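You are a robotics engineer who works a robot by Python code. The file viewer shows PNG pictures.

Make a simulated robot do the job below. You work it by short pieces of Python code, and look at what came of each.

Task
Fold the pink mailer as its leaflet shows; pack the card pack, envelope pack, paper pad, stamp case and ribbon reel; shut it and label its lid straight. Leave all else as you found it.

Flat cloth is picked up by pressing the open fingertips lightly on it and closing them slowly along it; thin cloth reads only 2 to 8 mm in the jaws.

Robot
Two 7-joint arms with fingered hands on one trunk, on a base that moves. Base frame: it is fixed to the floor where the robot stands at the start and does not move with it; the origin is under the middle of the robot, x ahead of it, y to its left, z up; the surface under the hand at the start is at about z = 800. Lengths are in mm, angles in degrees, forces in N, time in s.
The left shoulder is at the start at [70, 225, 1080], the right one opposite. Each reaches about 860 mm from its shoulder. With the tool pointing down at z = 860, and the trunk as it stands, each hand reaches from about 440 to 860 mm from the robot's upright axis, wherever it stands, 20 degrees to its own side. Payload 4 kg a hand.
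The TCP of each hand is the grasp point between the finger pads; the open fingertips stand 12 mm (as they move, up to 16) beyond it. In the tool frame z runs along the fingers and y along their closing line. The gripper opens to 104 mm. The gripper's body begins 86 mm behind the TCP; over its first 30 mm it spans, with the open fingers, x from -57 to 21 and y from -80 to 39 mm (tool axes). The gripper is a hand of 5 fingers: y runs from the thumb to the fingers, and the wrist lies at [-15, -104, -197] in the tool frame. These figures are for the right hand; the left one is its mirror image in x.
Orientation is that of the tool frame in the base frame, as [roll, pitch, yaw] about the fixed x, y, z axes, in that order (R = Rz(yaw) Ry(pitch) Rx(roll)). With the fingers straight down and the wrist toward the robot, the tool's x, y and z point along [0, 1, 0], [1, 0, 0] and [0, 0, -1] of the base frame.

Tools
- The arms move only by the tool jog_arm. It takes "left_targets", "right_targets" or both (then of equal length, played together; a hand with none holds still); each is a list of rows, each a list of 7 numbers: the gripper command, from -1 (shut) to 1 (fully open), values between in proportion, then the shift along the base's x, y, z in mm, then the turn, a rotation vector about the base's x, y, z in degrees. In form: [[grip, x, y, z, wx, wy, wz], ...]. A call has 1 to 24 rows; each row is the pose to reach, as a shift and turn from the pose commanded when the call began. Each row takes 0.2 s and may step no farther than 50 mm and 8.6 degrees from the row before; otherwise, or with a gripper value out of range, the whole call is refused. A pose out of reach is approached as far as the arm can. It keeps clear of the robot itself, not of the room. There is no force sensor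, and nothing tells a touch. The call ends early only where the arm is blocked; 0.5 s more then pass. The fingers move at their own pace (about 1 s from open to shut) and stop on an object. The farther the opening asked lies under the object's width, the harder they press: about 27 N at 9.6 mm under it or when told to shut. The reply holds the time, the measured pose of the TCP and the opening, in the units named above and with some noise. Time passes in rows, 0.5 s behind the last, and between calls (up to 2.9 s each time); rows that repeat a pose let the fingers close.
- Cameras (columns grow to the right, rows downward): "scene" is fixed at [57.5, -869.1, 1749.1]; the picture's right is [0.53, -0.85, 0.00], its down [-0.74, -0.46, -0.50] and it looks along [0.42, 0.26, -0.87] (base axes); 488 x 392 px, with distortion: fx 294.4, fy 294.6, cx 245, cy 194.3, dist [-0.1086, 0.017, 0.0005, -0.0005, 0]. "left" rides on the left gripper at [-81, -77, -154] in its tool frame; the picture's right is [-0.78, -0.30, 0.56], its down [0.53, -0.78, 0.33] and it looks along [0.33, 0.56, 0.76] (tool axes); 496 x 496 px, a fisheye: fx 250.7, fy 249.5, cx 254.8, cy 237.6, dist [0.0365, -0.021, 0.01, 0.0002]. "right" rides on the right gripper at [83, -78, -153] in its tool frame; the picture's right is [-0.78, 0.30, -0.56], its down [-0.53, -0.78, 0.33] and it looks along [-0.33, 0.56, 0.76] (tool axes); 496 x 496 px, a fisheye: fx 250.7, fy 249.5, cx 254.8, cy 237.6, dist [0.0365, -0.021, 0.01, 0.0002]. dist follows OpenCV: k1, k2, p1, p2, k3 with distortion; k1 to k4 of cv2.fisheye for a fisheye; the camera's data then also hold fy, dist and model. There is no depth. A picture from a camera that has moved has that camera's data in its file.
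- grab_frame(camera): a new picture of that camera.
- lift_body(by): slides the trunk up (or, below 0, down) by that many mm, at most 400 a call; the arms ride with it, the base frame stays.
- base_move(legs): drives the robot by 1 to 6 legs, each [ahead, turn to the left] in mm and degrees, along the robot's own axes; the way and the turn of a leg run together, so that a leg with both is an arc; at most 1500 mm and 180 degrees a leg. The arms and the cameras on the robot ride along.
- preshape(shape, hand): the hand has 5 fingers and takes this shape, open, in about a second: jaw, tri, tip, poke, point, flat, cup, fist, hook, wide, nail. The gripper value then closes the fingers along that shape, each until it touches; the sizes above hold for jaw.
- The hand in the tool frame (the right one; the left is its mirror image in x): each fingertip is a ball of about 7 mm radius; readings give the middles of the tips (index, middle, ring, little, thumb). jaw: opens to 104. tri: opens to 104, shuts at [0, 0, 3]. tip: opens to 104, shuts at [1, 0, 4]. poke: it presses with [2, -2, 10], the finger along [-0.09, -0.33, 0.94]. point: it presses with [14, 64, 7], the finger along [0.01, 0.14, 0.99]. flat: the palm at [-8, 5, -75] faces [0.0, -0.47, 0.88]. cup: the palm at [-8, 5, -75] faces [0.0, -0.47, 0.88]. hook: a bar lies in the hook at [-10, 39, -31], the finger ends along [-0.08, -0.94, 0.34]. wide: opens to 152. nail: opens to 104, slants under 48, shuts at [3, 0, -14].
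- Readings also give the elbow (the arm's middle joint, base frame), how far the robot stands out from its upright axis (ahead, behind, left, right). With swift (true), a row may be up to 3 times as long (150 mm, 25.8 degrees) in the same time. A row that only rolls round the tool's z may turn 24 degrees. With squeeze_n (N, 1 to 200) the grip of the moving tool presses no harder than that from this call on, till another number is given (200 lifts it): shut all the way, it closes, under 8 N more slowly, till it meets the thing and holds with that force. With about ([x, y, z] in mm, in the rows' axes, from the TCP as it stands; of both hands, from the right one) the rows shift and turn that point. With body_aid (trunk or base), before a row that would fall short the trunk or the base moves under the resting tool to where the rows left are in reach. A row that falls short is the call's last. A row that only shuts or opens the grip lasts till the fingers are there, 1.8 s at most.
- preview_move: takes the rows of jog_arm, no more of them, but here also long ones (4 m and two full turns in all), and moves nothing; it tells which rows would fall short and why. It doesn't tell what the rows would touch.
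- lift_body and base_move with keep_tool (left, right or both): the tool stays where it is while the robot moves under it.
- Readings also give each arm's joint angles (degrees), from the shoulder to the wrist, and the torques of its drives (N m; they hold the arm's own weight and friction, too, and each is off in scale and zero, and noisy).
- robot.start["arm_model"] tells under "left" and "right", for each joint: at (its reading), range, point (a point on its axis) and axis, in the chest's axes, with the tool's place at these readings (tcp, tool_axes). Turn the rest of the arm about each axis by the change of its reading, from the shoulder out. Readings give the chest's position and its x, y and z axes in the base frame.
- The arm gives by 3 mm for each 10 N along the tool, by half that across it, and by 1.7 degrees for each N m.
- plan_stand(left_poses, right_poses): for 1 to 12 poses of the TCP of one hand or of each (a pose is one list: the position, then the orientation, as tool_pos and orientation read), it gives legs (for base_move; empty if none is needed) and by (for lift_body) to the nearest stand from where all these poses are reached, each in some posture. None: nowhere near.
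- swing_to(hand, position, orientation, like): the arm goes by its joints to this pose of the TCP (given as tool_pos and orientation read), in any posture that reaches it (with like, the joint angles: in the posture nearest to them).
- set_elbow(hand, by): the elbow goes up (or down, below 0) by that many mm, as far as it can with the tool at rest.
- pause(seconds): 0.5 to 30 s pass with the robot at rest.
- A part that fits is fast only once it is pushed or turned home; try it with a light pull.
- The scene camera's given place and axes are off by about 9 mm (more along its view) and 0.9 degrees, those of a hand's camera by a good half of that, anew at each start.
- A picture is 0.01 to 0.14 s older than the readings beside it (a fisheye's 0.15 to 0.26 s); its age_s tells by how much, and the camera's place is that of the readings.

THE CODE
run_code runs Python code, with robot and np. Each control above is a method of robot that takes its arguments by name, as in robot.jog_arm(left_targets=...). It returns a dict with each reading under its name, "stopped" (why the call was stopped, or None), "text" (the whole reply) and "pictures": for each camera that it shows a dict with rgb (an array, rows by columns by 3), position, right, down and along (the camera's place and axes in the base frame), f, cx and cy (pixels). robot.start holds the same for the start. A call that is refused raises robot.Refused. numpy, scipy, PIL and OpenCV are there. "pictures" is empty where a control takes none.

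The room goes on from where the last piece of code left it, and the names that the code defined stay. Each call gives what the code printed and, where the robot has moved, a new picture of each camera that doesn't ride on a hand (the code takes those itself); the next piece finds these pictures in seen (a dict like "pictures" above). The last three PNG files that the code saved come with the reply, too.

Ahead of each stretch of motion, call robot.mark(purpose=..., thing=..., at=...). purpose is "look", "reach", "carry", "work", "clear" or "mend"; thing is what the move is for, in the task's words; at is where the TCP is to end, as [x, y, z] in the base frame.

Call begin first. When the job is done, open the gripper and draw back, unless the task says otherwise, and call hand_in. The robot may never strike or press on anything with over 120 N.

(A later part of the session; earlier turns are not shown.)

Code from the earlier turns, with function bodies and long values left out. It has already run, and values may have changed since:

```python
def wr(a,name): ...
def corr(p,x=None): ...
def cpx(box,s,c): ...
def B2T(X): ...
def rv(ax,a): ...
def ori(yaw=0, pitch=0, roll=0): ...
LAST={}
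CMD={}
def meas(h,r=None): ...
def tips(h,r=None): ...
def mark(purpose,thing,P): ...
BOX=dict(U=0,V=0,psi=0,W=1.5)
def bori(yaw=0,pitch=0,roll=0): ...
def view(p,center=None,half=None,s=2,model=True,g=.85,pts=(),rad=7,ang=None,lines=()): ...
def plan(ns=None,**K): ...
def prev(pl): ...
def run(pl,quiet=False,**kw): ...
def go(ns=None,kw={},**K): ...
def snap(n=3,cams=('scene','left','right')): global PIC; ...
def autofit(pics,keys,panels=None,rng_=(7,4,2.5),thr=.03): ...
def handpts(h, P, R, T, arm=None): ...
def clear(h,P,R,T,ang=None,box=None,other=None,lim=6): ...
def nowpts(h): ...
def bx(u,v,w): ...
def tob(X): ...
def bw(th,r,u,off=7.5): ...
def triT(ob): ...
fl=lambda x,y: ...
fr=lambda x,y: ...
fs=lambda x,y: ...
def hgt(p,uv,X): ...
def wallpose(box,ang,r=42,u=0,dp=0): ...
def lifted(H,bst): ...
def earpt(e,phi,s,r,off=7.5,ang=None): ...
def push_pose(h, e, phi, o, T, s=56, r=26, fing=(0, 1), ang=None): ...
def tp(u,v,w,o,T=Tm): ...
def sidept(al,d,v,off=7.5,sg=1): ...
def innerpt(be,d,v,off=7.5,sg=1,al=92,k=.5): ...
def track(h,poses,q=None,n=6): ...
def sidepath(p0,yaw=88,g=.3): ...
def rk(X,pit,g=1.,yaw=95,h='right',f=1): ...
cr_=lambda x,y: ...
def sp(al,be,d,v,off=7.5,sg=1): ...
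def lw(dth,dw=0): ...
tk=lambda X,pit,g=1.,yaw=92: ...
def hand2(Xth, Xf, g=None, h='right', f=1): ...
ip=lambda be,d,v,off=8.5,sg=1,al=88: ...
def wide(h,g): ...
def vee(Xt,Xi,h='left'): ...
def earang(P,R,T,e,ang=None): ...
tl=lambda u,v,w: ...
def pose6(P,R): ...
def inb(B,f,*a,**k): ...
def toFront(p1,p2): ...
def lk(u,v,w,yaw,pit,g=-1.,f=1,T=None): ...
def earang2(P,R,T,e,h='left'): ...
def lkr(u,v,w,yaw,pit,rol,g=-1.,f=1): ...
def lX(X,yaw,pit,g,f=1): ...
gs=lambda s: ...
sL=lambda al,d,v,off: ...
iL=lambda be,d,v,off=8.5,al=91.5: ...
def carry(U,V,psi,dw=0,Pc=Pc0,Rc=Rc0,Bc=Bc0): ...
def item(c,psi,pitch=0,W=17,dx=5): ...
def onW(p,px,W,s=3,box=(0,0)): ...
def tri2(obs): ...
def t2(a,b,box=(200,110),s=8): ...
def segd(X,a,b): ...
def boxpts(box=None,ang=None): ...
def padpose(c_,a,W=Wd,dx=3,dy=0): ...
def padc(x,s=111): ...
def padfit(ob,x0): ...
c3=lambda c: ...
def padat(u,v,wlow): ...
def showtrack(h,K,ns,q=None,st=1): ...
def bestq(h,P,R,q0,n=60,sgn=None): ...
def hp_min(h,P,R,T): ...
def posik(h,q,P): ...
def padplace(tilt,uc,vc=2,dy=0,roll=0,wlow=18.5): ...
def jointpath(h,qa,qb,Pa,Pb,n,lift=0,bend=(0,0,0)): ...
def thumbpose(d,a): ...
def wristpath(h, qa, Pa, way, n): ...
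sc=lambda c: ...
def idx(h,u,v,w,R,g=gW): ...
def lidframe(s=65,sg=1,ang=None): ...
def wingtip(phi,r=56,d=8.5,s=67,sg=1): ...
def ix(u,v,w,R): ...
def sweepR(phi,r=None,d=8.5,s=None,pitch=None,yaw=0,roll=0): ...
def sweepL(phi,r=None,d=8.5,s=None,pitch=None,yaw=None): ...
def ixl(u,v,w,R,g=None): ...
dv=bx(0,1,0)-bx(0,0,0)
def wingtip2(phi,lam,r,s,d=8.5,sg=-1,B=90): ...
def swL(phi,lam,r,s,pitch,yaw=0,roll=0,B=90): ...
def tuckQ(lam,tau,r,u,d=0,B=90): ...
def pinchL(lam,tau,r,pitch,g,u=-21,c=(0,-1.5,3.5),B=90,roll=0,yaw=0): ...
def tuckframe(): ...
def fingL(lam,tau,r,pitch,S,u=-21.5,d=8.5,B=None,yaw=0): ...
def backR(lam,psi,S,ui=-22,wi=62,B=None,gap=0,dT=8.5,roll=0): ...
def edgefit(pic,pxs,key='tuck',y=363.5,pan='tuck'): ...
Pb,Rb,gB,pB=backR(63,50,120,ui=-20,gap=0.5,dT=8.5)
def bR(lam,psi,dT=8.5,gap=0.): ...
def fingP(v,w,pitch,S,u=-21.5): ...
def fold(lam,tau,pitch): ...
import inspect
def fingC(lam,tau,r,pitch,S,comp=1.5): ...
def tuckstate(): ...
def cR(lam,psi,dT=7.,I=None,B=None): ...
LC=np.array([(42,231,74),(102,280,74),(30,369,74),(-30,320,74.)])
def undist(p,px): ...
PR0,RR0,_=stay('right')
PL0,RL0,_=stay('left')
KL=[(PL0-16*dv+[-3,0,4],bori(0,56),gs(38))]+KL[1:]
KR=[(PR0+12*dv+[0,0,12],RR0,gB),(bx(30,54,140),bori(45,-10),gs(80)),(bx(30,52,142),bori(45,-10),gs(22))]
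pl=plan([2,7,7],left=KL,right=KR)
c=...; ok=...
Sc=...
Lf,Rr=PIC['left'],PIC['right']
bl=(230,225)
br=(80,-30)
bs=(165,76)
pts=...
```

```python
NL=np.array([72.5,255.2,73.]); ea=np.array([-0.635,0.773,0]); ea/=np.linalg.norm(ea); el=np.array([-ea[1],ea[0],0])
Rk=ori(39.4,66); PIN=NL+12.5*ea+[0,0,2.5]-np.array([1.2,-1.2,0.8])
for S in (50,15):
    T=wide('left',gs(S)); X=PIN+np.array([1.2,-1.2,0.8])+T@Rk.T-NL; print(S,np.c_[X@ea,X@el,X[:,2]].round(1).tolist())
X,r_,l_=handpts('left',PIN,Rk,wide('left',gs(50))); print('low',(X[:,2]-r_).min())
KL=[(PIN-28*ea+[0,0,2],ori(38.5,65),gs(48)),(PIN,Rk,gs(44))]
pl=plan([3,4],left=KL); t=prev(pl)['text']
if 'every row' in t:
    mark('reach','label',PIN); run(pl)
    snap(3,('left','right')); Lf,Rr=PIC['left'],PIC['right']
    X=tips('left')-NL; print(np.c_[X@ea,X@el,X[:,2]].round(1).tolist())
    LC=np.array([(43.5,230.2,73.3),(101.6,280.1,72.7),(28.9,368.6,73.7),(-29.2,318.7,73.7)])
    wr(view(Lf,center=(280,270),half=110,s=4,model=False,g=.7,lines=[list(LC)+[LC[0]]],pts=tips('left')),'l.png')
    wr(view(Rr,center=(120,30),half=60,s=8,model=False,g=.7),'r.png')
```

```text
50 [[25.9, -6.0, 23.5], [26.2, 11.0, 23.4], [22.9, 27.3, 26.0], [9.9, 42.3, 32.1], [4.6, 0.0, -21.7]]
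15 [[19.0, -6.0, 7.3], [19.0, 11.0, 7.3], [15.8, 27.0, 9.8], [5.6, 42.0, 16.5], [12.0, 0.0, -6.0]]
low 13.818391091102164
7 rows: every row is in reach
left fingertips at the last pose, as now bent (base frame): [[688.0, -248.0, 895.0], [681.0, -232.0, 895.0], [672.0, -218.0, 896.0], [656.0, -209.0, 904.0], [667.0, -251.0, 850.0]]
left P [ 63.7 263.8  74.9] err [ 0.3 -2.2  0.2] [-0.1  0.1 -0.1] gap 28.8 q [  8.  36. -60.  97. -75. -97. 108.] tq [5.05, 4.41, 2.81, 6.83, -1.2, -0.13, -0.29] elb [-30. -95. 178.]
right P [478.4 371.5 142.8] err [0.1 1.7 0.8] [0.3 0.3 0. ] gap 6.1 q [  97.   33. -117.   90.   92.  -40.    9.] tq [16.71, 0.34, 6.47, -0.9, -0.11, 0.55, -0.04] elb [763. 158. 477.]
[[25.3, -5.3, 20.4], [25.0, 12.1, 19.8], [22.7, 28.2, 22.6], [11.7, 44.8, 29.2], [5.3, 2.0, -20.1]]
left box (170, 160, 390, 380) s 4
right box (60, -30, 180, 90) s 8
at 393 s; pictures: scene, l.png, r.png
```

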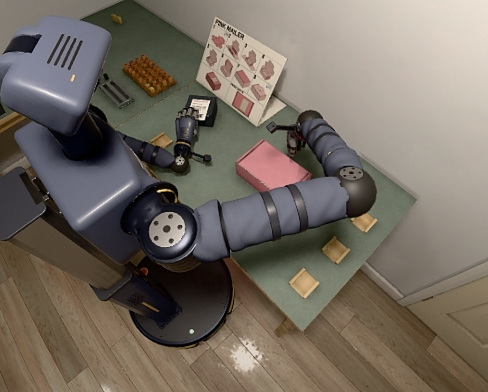

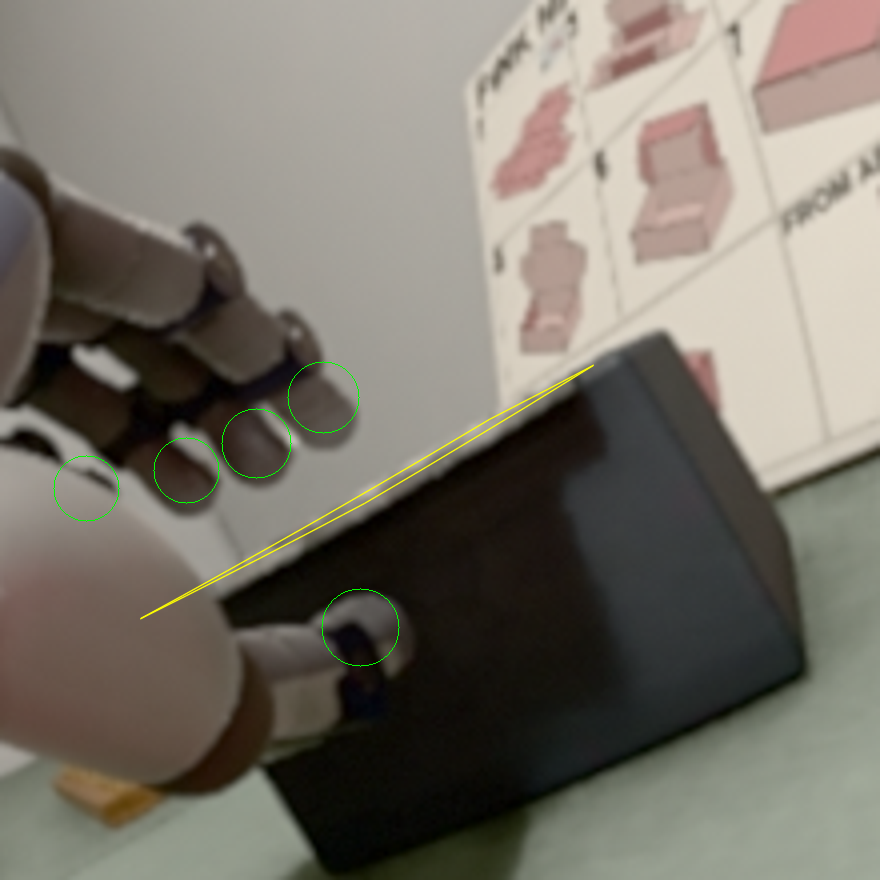

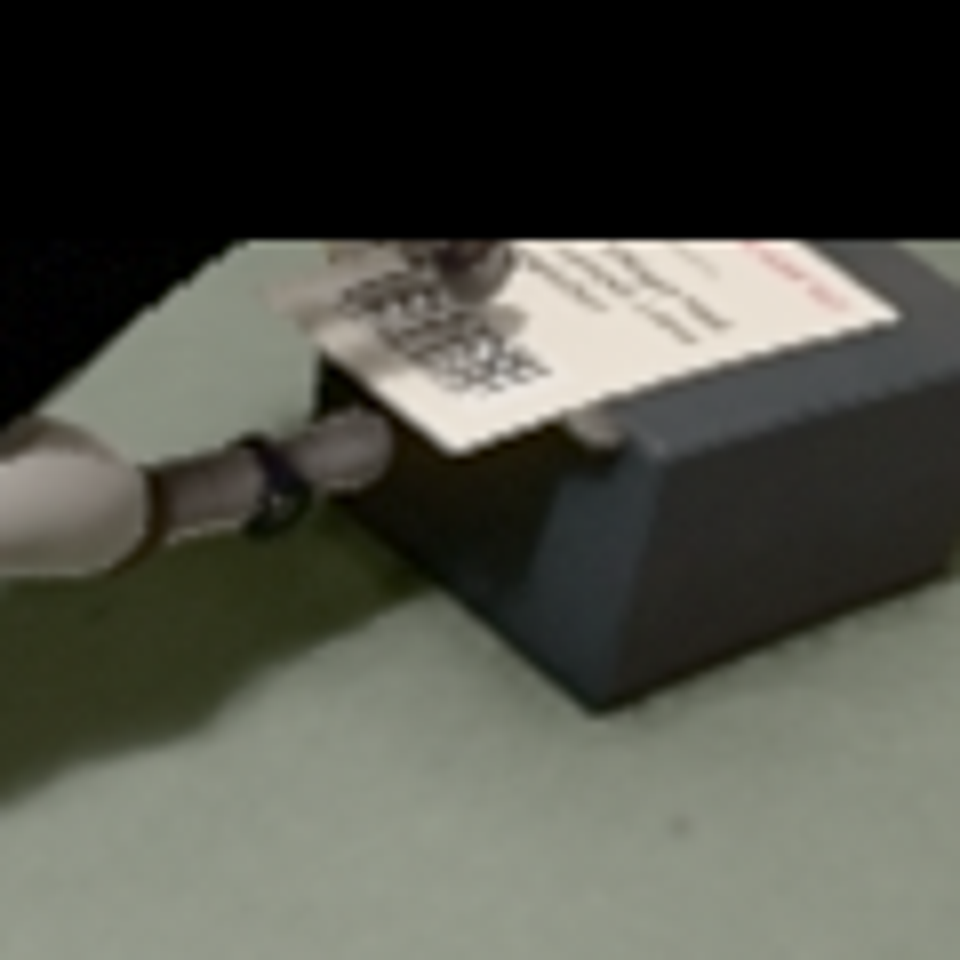

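```python
PIN2=PIN+1.0*ea+[0,0,0.8]
mark('reach','label',PIN2)
go([2,2,2],kw=dict(squeeze_n=12),left=[(PIN2,Rk,gs(28)),(PIN2,Rk,-1),(PIN2,Rk,-1)])
snap(3,('left','right')); Lf,Rr=PIC['left'],PIC['right']
X=tips('left')-NL; print(np.c_[X@ea,X@el,X[:,2]].round(1).tolist()); print(np.array(LAST['left_fingertips']).round(1))
wr(view(Lf,center=(280,270),half=110,s=4,model=False,g=.7,pts=tips('left')),'l.png')
wr(view(Rr,center=(120,30),half=60,s=8,model=False,g=.7),'r.png')
```

```text
left P [ 63.  266.3  74.6] err [ 0.3 -0.5 -0.9] [ 0.2  0.4 -0. ] gap 1.6 q [  8.  36. -60.  97. -75. -96. 108.] tq [3.62, 3.63, 1.3, 6.34, -0.47, 0.15, -0.26] elb [-26. -97. 178.]
right P [478.5 371.2 142.8] err [0.3 1.4 0.8] [0.3 0.3 0. ] gap 6.1 q [  97.   33. -117.   90.   92.  -40.    9.] tq [16.92, -0.06, 6.46, -0.94, -0.05, 0.48, -0.03] elb [763. 158. 477.]
[[22.6, -7.0, 7.5], [21.6, 10.8, 8.2], [17.9, 28.2, 8.8], [6.4, 44.0, 12.7], [14.0, 1.0, -2.9]]
[[ -7.3   8.6   4.9]
 [ 10.5   8.8   3.8]
 [ 27.9   7.8   0.2]
 [ 43.8   6.8 -11.9]
 [  0.7  -4.4   1.2]]
left box (170, 160, 390, 380) s 4
right box (60, -30, 180, 90) s 8
at 396 s; pictures: scene, l.png, r.png
```

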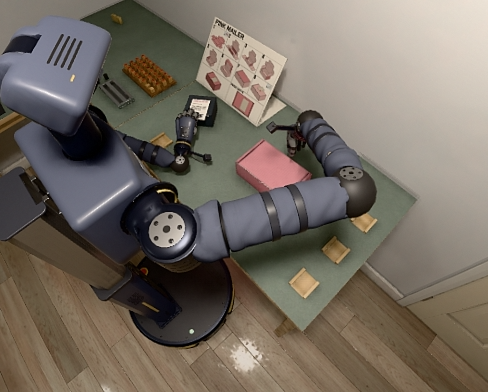

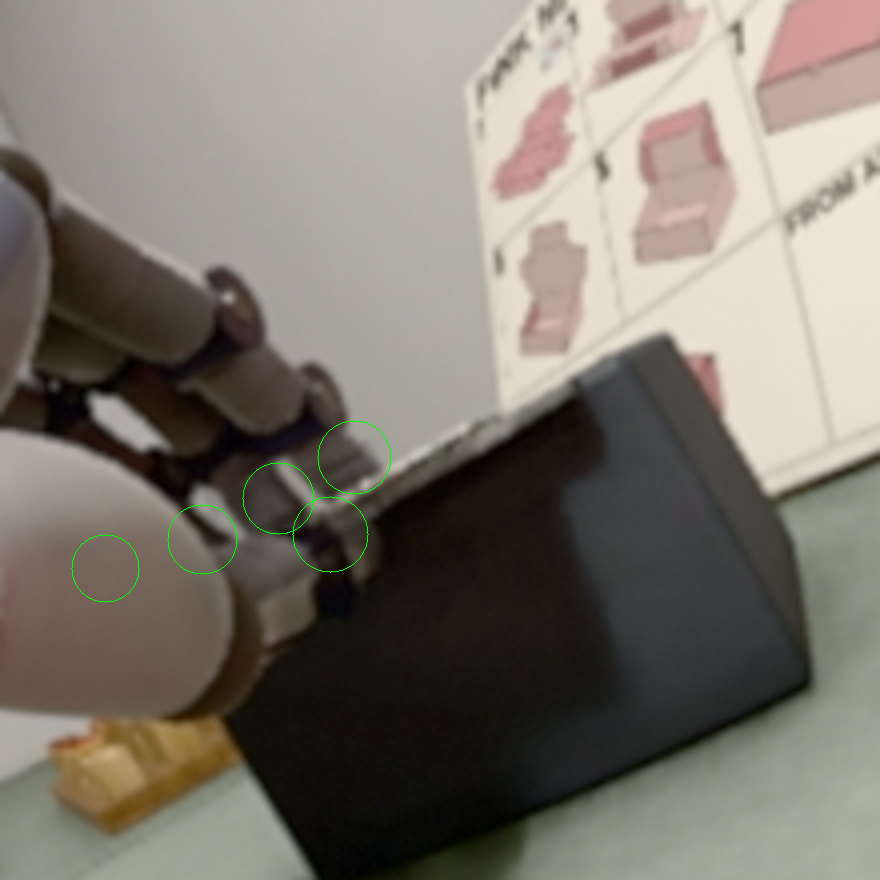

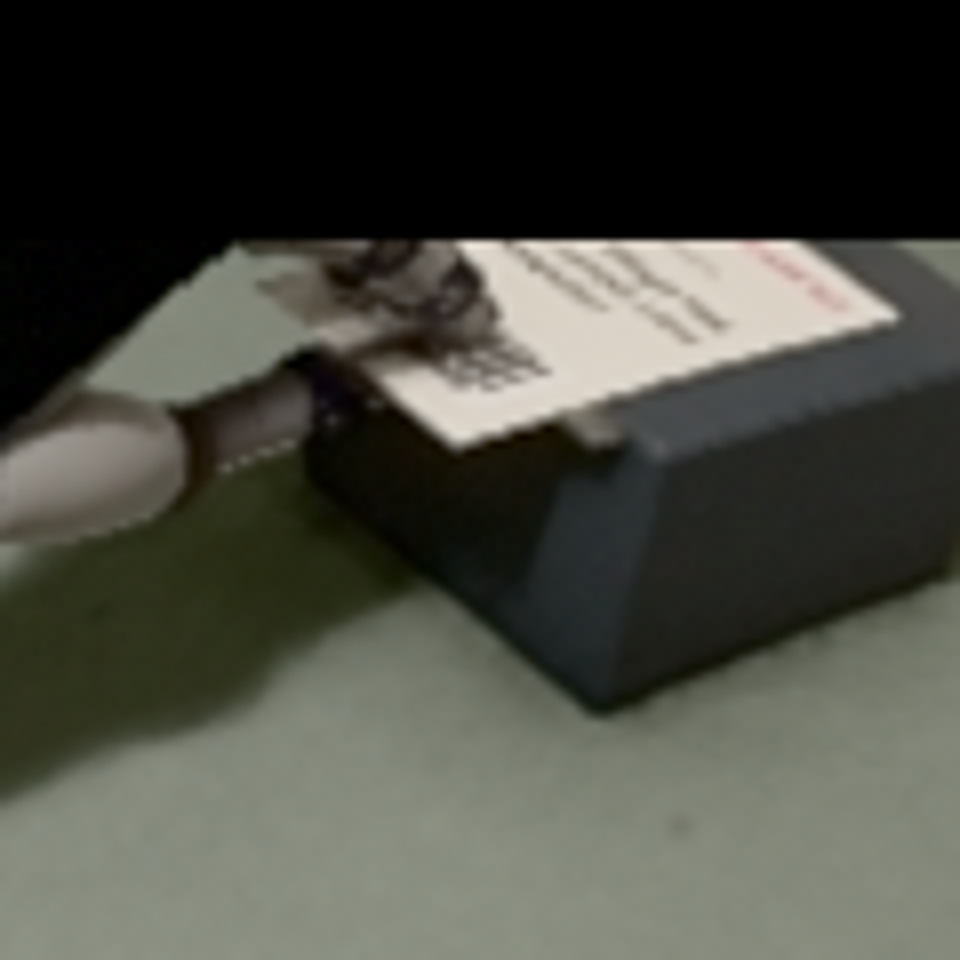

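```python
K=[(PIN2+[0,0,14],ori(39.4,68),-1),(PIN2-14*ea+[0,0,48],ori(39.4,73),-1)]
for k in K:
    X,r_,l_=handpts('left',k[0],k[1],wide('left',-1)); print('low',round((X[:,2]-r_).min(),1))
pl=plan([3,4],left=K); t=prev(pl)['text']
if 'every row' in t:
    mark('carry','label',K[-1][0]); run(pl)
    snap(3); Lf,Rr,Sc=PIC['left'],PIC['right'],PIC['scene']
    print(np.array(LAST['left_fingertips']).round(1))
    wr(view(Lf,center=(280,270),half=110,s=4,model=False,g=.7,pts=tips('left')),'l.png')
    wr(view(Rr,center=(120,30),half=60,s=8,model=False,g=.7),'r.png')
    wr(view(Sc,center=LC.mean(0),half=40,s=11,model=False),'s.png')
```

```text
low 20.9
low 35.6
7 rows: every row is in reach
left fingertips at the last pose, as now bent (base frame): [[670.0, -257.0, 929.0], [663.0, -241.0, 930.0], [652.0, -227.0, 930.0], [635.0, -218.0, 932.0], [662.0, -253.0, 918.0]]
left P [ 72.4 253.5 121.2] err [ 0.7 -2.5 -2.3] [-0.1  0.1 -0. ] gap 1.0 q [   8.   38.  -60.  103.  -82. -100.  104.] tq [5.31, 4.42, 2.74, 7.07, -1.27, -0.11, -0.37] elb [-37. -99. 185.]
right P [478.4 371.5 142.7] err [0.2 1.7 0.7] [0.3 0.3 0. ] gap 6.1 q [  97.   33. -117.   90.   92.  -40.    9.] tq [16.61, -0.14, 6.8, -1.04, -0.1, 0.51, -0.06] elb [763. 158. 477.]
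[[ -6.6   8.    3.9]
 [ 10.3   7.9   4. ]
 [ 27.    2.9  -1.4]
 [ 42.9   4.8 -12.2]
 [  0.8  -3.5   1.6]]
left box (170, 160, 390, 380) s 4
right box (60, -30, 180, 90) s 8
scene box (157, 69, 237, 149) s 11
at 398 s; pictures: scene, l.png, r.png, s.png
```

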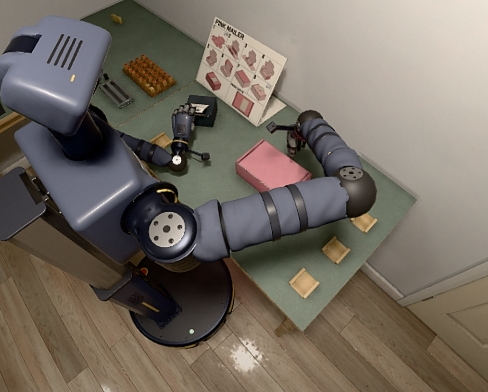

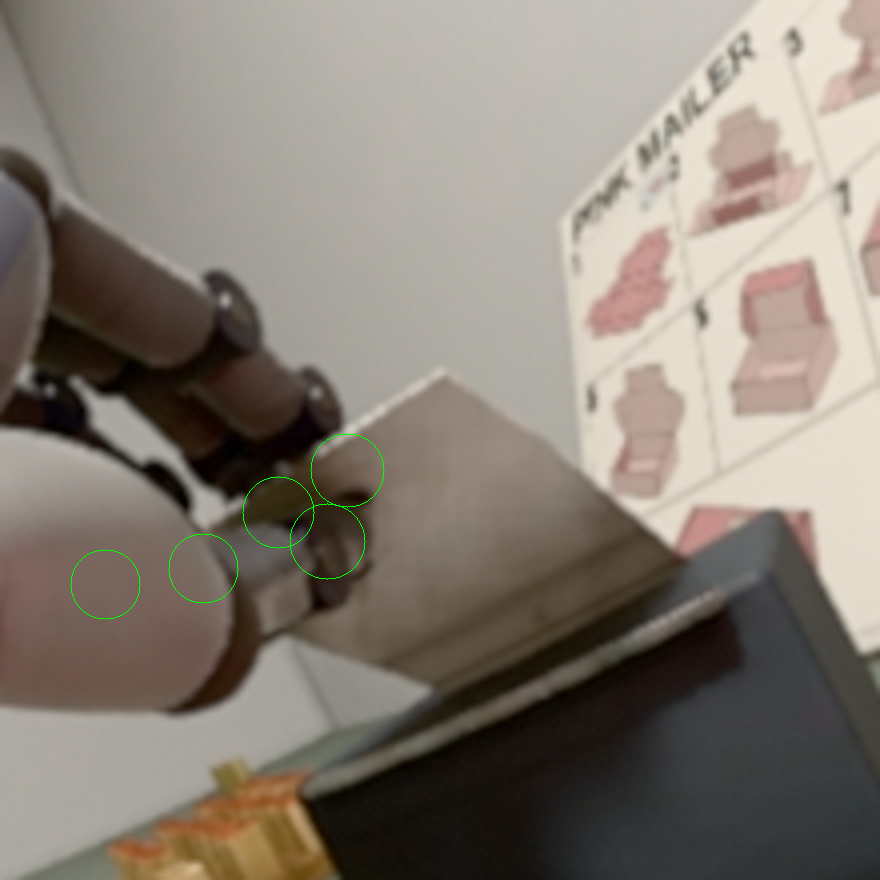

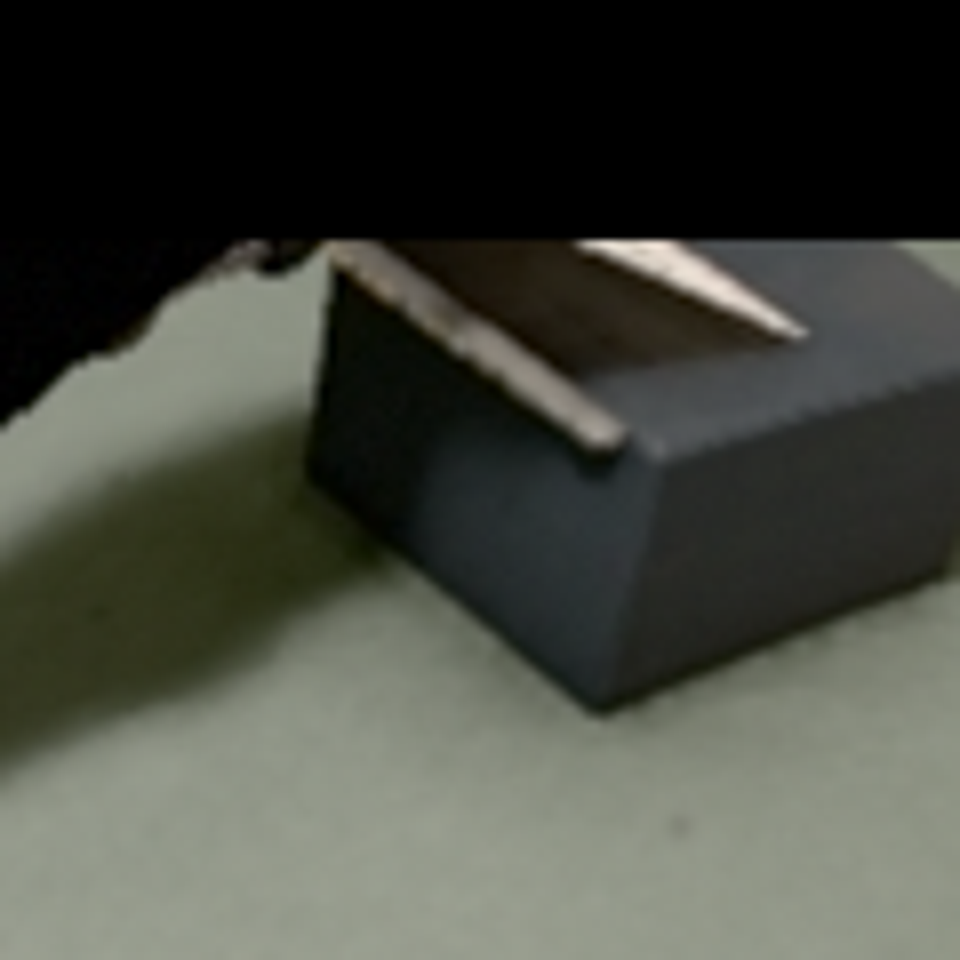

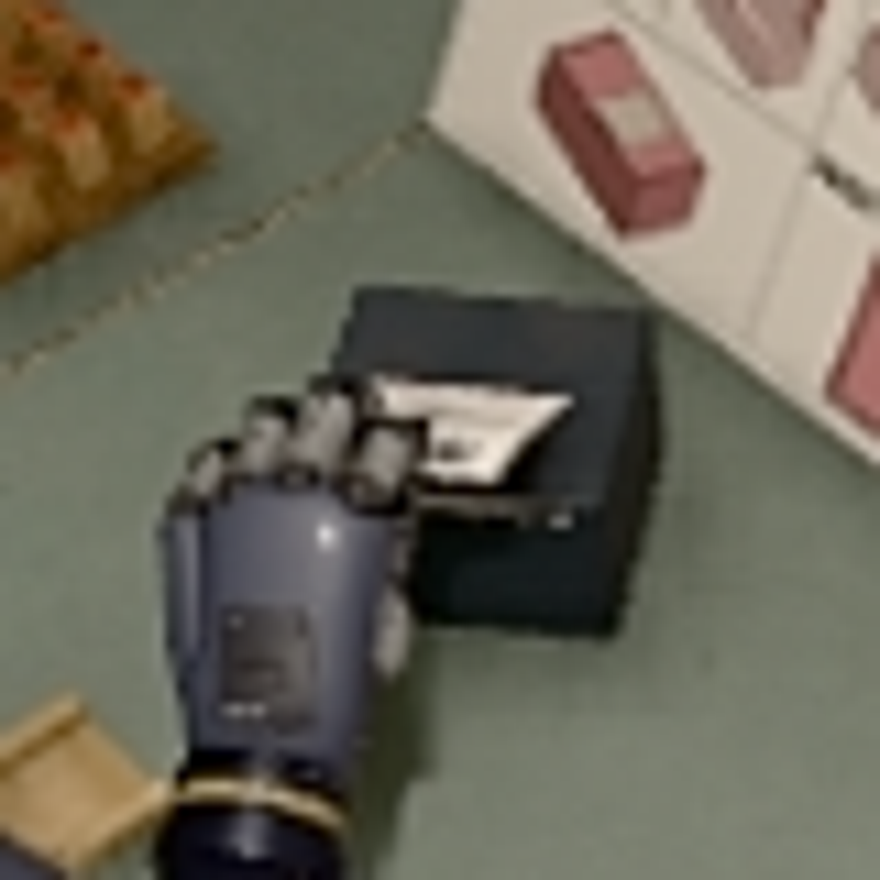

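```python
P0=CMD['left'][0]
K=[(P0-16*ea+[6,0,52],ori(37,75),-1),(np.array([250,232,182.]),ori(20,77),-1),(bx(20,-58,165),bori(0,78),-1)]
pl=showtrack('left',K,[3,5,7],st=2); oth=nowpts('right')
for i,k in enumerate(pl['left']):
    if i%2==0 or i==len(pl['left'])-1: print(i,clear('left',k[0],k[1],wide('left',-1),other=oth,lim=20))
t=prev(pl)['text']
print('right cam',tob(B2T(corr(Rr)['position'])).round(0))
```

```text
0 [ 75. 252. 141.] [   8.   39.  -60.  106.  -82. -100.  101.] 0.0 [-42. -98. 188.]
2 [ 88. 244. 176.] [   8.   41.  -61.  113.  -84. -100.   96.] 0.0 [-51. -99. 194.]
4 [136. 237. 180.] [  9.  38. -65. 114. -89. -98.  95.] 0.1 [-35. -96. 183.]
6 [214. 233. 182.] [ 10.  31. -70. 112. -94. -94.  92.] 0.2 [ -1. -85. 164.]
8 [285. 233. 181.] [ 12.  23. -74. 108. -96. -91.  91.] 0.2 [ 39. -72. 148.]
10 [362. 242. 176.] [ 15.  14. -77. 100. -97. -88.  91.] 0.2 [ 91. -54. 138.]
12 [433. 253. 169.] [ 18.   5. -79.  90. -97. -85.  94.] 0.1 [142. -37. 136.]
14 [476. 259. 165.] [ 19.  -1. -80.  83. -97. -84.  97.] 0.0 [175. -28. 140.]
0 {'hands': (264, 'cam')}
2 {'hands': (248, 'cam')}
4 {'hands': (236, 'cam')}
6 {'hands': (218, 'palm')}
8 {'hands': (167, 'f0')}
10 {'hands': (112, 'f0')}
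12 {'hands': (86, 'f0')}
14 {'hands': (74, 'f0')}
15 rows: every row is in reach
left fingertips at the last pose, as now bent (base frame): [[564.0, -651.0, 971.0], [567.0, -636.0, 971.0], [564.0, -618.0, 967.0], [557.0, -600.0, 972.0], [561.0, -645.0, 961.0]]
right cam [ 14. -37. 317.]
at 398 s; pictures: scene
```

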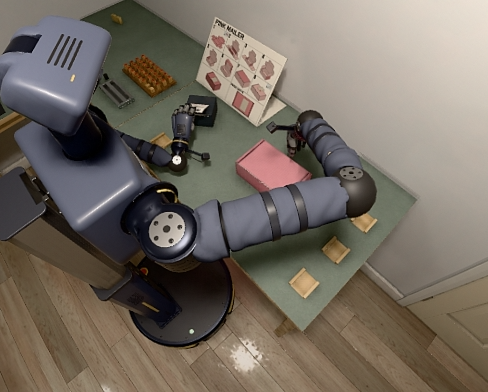

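```python
K=[(P0-16*ea+[6,0,52],ori(37,75),-1),(np.array([275,236,184.]),ori(16,78),-1)]
pl=plan([3,6],left=K); mark('carry','label',K[-1][0]); run(pl)
snap(3); Lf,Rr,Sc=PIC['left'],PIC['right'],PIC['scene']
print(np.array(LAST['left_fingertips']).round(1))
wr(view(Lf,center=(280,290),half=110,s=4,model=False,g=.7,pts=tips('left')),'l.png')
wr(view(Rr,s=2,model=False,g=.7),'r.png')
wr(view(Sc,center=meas('left')[0],half=45,s=10,model=False),'s.png')
```

```text
left P [275.8 235.2 183. ] err [ 0.8 -0.8 -1. ] [0.2 0.3 0.1] gap 0.4 q [ 10.  25. -71. 109. -98. -88.  93.] tq [4.49, -0.31, 1.31, 8.26, -1.12, 0.17, -0.31] elb [ 33. -84. 150.]
right P [478.5 371.6 142.7] err [0.3 1.8 0.7] [0.3 0.3 0. ] gap 6.1 q [  97.   33. -117.   90.   92.  -40.    9.] tq [16.51, 0.0, 6.73, -1.06, -0.06, 0.56, -0.06] elb [763. 158. 477.]
[[ -5.2   7.1   3.7]
 [ 10.7   6.6   3.6]
 [ 27.    2.9  -1.4]
 [ 42.9   4.8 -12.2]
 [  0.3  -3.5   1.7]]
left box (170, 180, 390, 400) s 4
right box (0, 0, 496, 496) s 2
scene box (176, 85, 266, 175) s 10
at 400 s; pictures: scene, l.png, r.png, s.png
```

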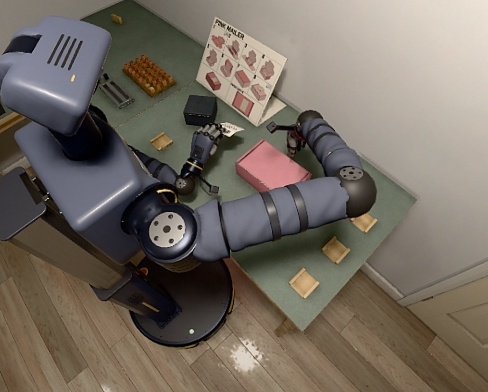

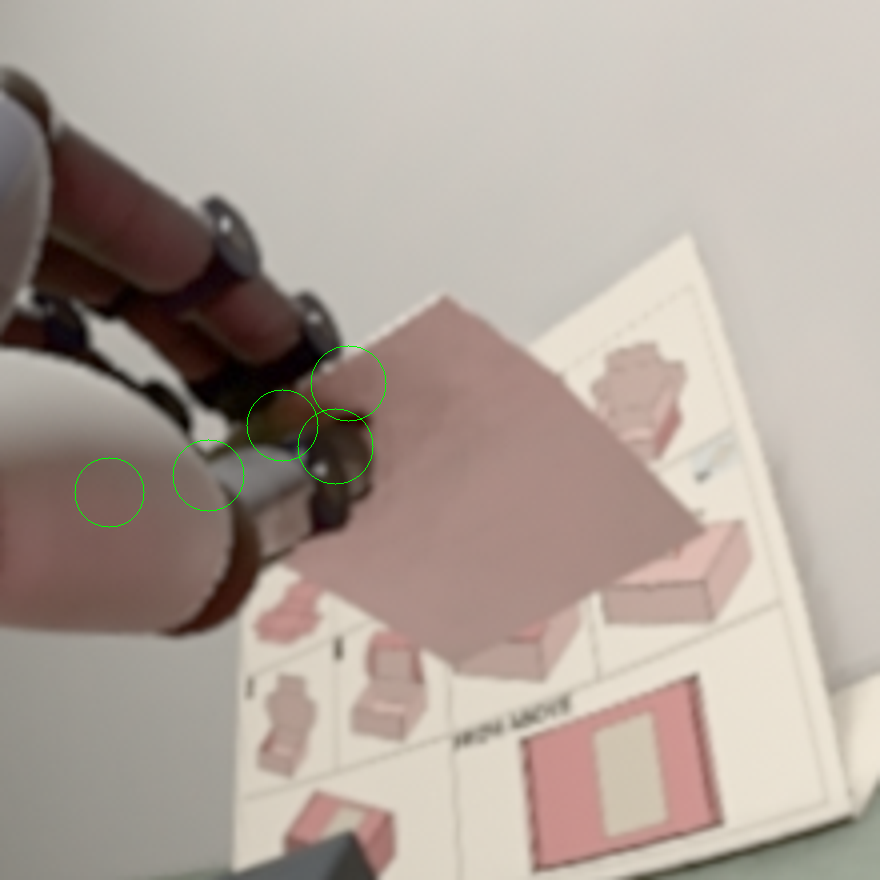

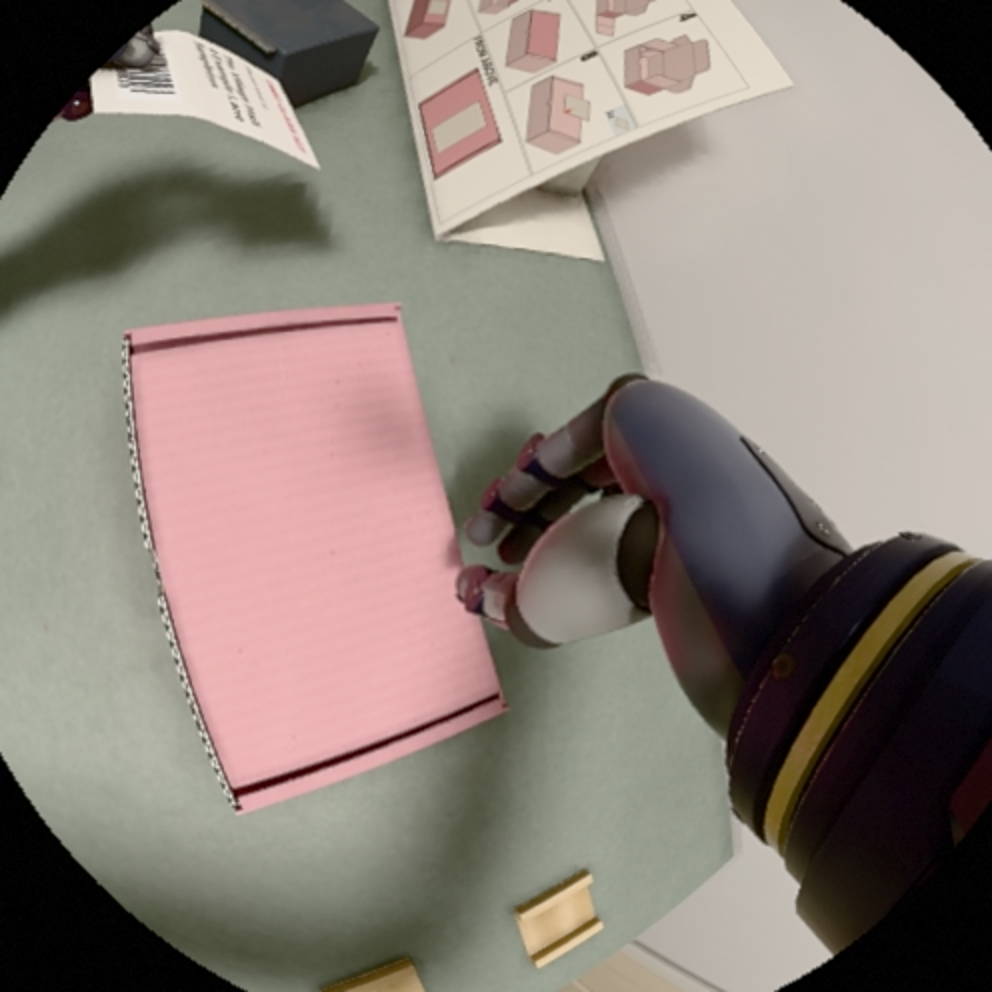

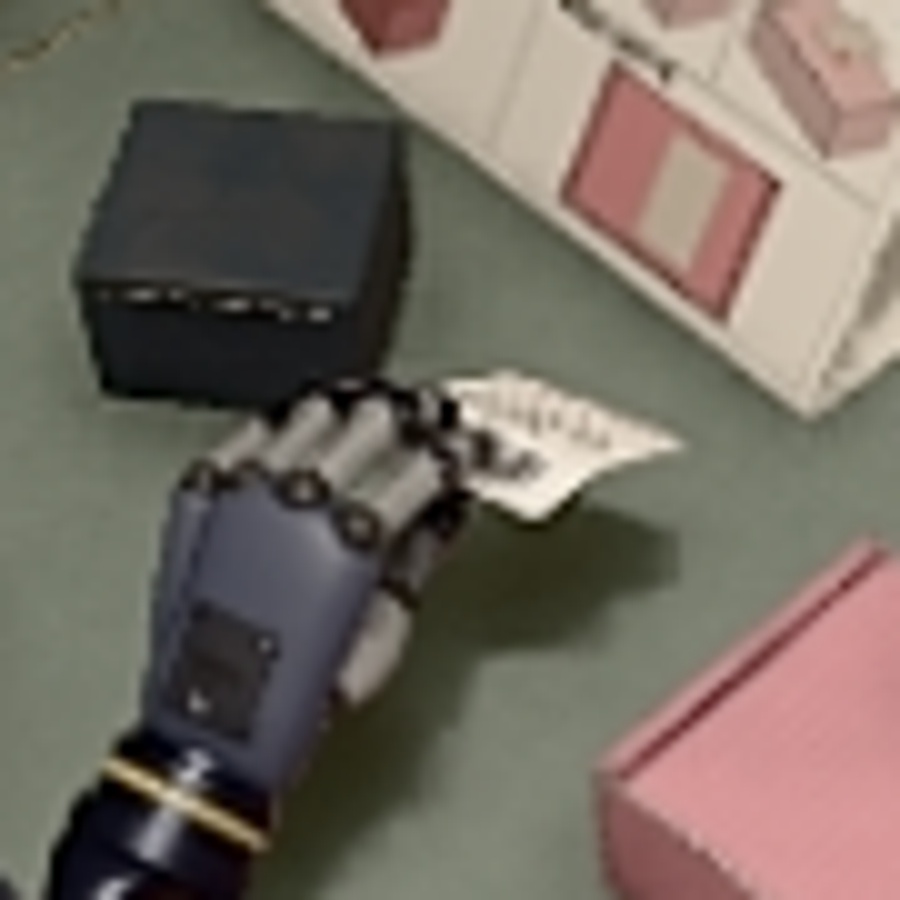

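```python
wr(view(Rr,center=(105,50),half=65,s=7,model=False,g=.8),'r.png')
wr(view(Lf,center=(285,300),half=80,s=6,model=False,g=.7),'l.png')
```

```text
right box (40, -15, 170, 115) s 7
left box (205, 220, 365, 380) s 6
at 400 s; pictures: r.png, l.png
```

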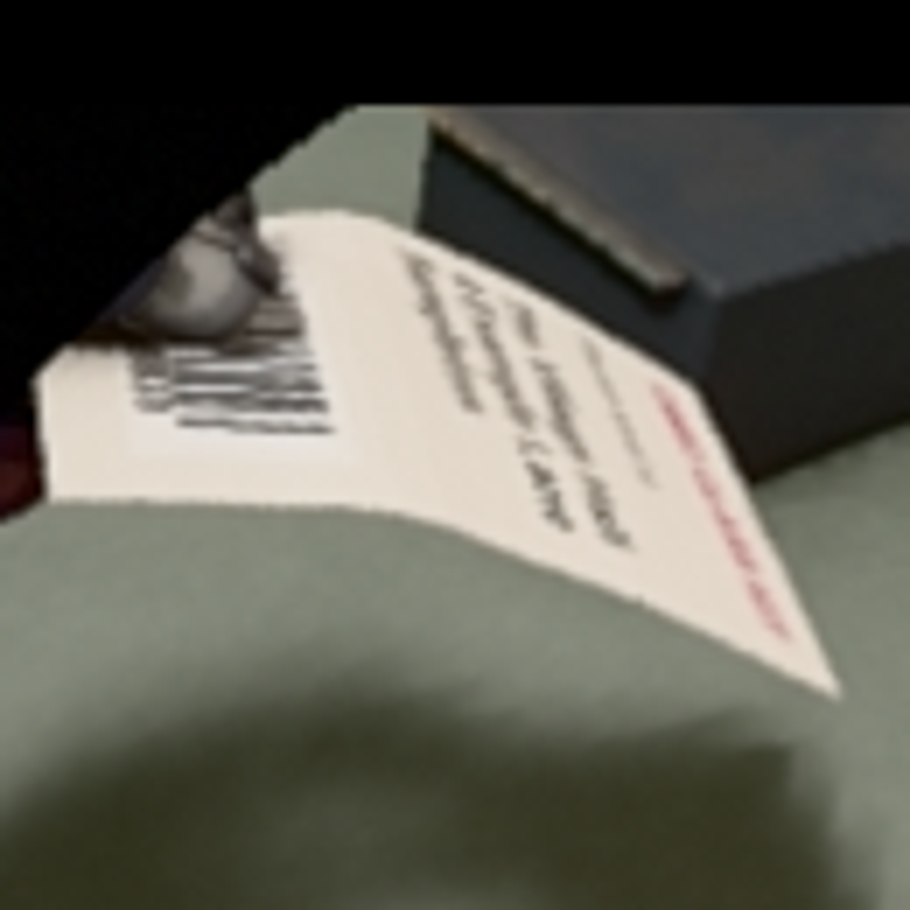

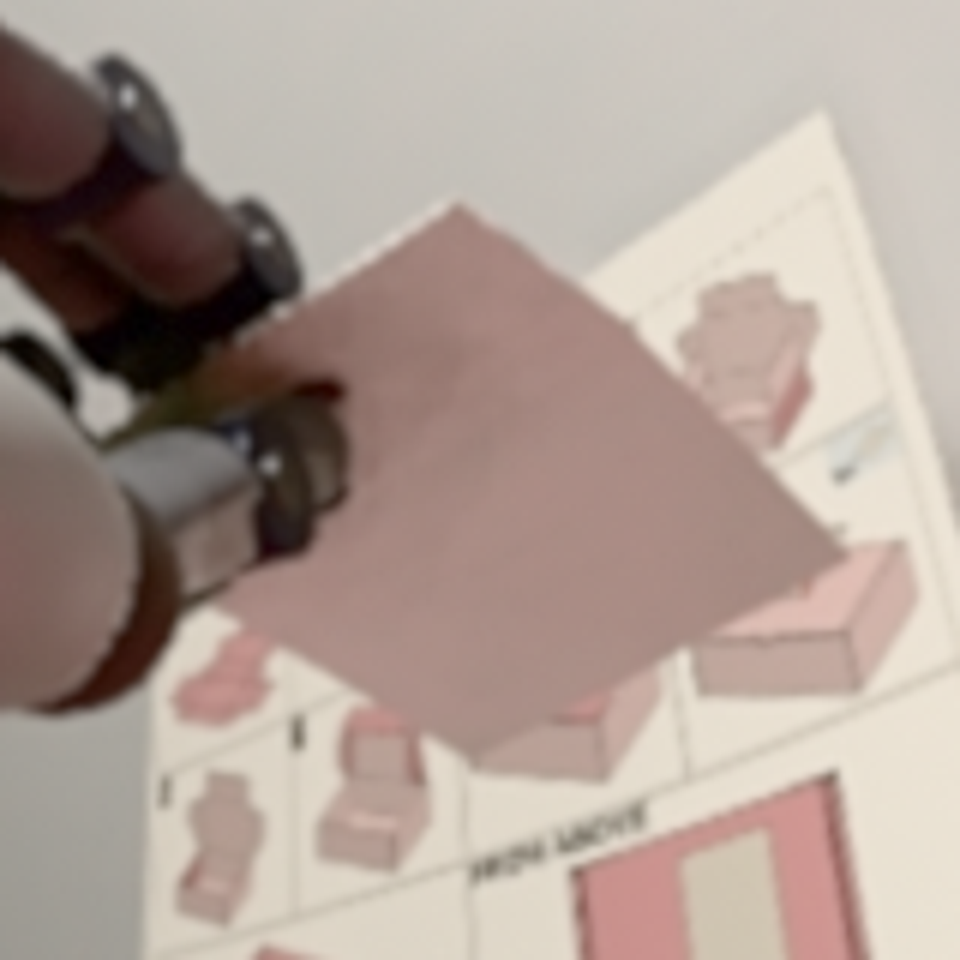

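```python
bl=(205,220); br=(40,-15); bs=(176,85)
pts={'nearR':[(Lf,cpx(bl,6,(459,200))),(Rr,cpx(br,7,(48,503))),(Sc,cpx(bs,10,(535,521)))],
     'farR':[(Lf,cpx(bl,6,(848,556))),(Rr,cpx(br,7,(843,699))),(Sc,cpx(bs,10,(690,445)))],
     'farL':[(Lf,cpx(bl,6,(474,765))),(Rr,cpx(br,7,(695,385)))],
     'midR':[(Lf,cpx(bl,6,(625,325))),(Rr,cpx(br,7,(385,511)))]}
Pm,Rm=meas('left'); Ry=rv([0,0,1],16); LP={}
for k,v in pts.items():
    X,e=triT(v); LP[k]=X; print(k,X.round(1),e,'tool',((X-Pm)@Rm).round(1),'level frame',((X-Pm)@Ry).round(1))
print(np.linalg.norm(LP['farR']-LP['farL']),np.linalg.norm(LP['farR']-LP['midR']),np.linalg.norm(LP['nearR']-LP['midR']))
```

```text
nearR [313.7 233.2 188.3] [0.7 0.5 1. ] tool [-35.8   2.8 -13.3] level frame [ 35.9 -12.4   5.3]
farR [287.5 327.8 133.4] [2.  0.7 1.3] tool [-37.2 -31.1  94. ] level frame [ 36.9  85.8 -49.6]
farL [214.2 306.8 130.1] [0.1 0.1] tool [ 39.1 -34.5  94.9] level frame [-39.5  85.9 -52.9]
midR [302.8 267.2 175.2] [1.2 1.2] tool [-34.9  -2.8  24.4] level frame [34.9 23.3 -7.8]
76.3971709333477 75.20120798609014 38.07092741863255
at 400 s; pictures: none, as the robot has not moved
```

```python
autofit([Rr,Sc],['U','V','psi'],panels=['F','pL','pR','sL','sR','B'])
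print(BOX)
wr(view(Rr,center=(160,280),half=140,s=3,model=True,g=1.),'r.png')
wr(view(Rr,center=(130,175),half=80,s=6,model=False,g=1.),'r2.png')
wr(view(Rr,center=(185,375),half=80,s=6,model=False,g=1.),'r3.png')
```

```text
{'U': 453.8, 'V': 312.5, 'psi': 3.5} bias [2.1 0.5] 230 med 0.29
{'U': 453.82787309777234, 'V': 312.52995326472467, 'psi': 3.5122922679813673, 'W': 1, 'rx': 0, 'ry': 0}
right box (20, 140, 300, 420) s 3
right box (50, 95, 210, 255) s 6
right box (105, 295, 265, 455) s 6
at 400 s; pictures: r.png, r2.png, r3.png
```

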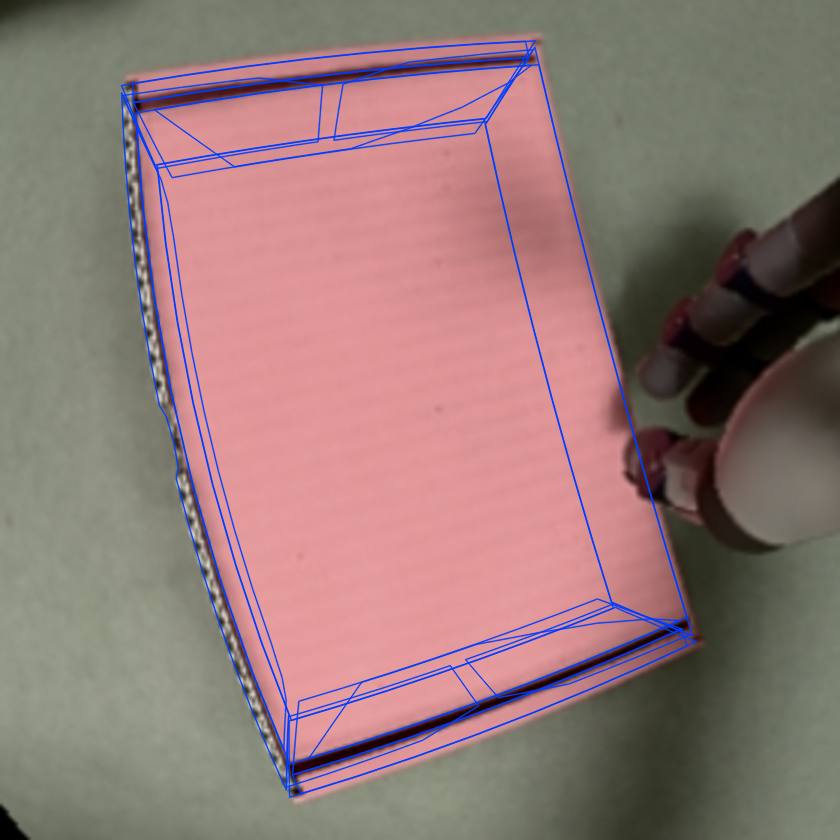

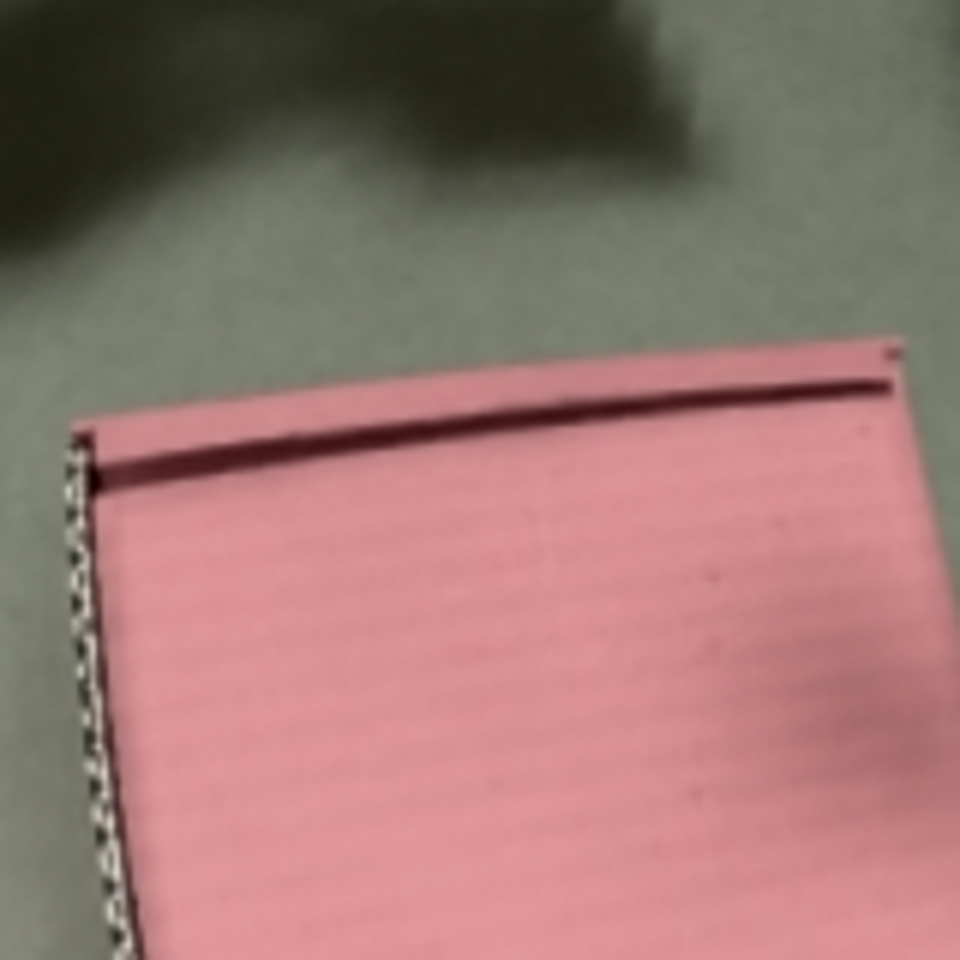

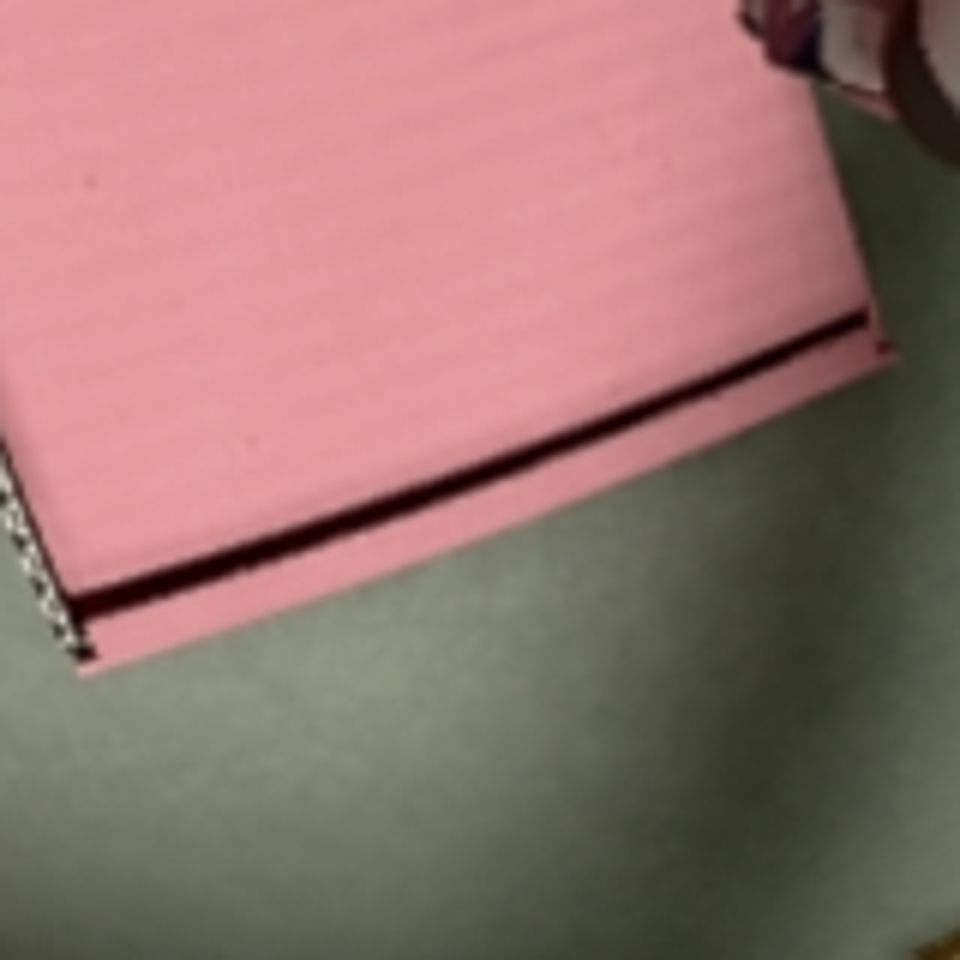

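```python
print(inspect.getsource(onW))
b2=(50,95); b3=(105,295)
cor=np.array([onW(Rr,(72,420),77.5,6,b2),onW(Rr,(903,336),77.5,6,b2),onW(Rr,(902,358),77.5,6,b3),onW(Rr,(78,680),77.5,6,b3)])
print(tob(cor).round(1))
c=cor.mean(0); eu=(cor[2]+cor[3]-cor[0]-cor[1]); ev=(cor[1]+cor[2]-cor[0]-cor[3])
print(c.round(1),np.degrees(np.arctan2(eu[1],eu[0])),np.degrees(np.arctan2(-ev[0],ev[1])))
```

```text
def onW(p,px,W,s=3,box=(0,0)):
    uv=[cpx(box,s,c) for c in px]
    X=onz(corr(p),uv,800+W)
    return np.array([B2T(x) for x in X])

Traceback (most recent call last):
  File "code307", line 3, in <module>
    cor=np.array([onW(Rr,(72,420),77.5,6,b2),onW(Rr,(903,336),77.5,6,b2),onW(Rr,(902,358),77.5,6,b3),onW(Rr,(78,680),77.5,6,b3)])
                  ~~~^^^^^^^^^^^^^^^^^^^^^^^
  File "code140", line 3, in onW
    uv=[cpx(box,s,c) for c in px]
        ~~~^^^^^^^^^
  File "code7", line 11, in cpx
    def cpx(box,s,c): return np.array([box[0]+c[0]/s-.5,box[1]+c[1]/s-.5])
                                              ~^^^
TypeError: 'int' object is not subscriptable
at 400 s; pictures: none, as the robot has not moved
```

```python
cor=np.vstack([onW(Rr,[(72,420),(903,336)],77.5,6,b2),onW(Rr,[(902,358),(78,680)],77.5,6,b3)])
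print(tob(cor).round(1))
c=cor.mean(0); eu=(cor[2]+cor[3]-cor[0]-cor[1]); ev=(cor[1]+cor[2]-cor[0]-cor[3])
ps1,ps2=np.degrees(np.arctan2(eu[1],eu[0])),np.degrees(np.arctan2(-ev[0],ev[1]))
print(c.round(1),ps1,ps2)
BOX.update(U=c[0],V=c[1],psi=(2*ps1+ps2)/3); du=bx(1,0,0)-bx(0,0,0); dv=bx(0,1,0)-bx(0,0,0)
def lori(p,roll=2.5,yaw=0): return rv([0,0,1],BOX['psi']+yaw)@rv([0,1,0],roll)@ori(0,p)
HOV=bx(23,-29.4,143)-np.array([0.8,-1,-0.8])
K=[(bx(-45,-45,168),lori(78,2,4),-1),(HOV,lori(78),-1)]
pl=plan([4,4],left=K); oth=nowpts('right')
for i,k in enumerate(pl['left']): print(i,clear('left',k[0],k[1],wide('left',-1),other=oth,lim=25))
t=prev(pl)['text']
```

```text
[[-117.8  -72.8   77.5]
 [-117.5   77.5   77.5]
 [ 117.4   77.6   77.5]
 [ 117.8  -74.4   77.5]]
[453.7 314.5  77.5] 3.3408141869153383 3.5376995333195285
0 {'hands': (152, 'f0')}
1 {'hands': (122, 'f0')}
2 {'hands': (99, 'f0')}
3 {'hands': (88, 'f0')}
4 {'hands': (76, 'f0')}
5 {'hands': (64, 'f0')}
6 {'hands': (57, 'f0')}
7 {'hands': (54, 'f0')}
8 rows: every row is in reach
left fingertips at the last pose, as now bent (base frame): [[590.0, -660.0, 949.0], [594.0, -644.0, 950.0], [591.0, -627.0, 947.0], [584.0, -610.0, 952.0], [587.0, -654.0, 939.0]]
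at 400 s; pictures: scene
```

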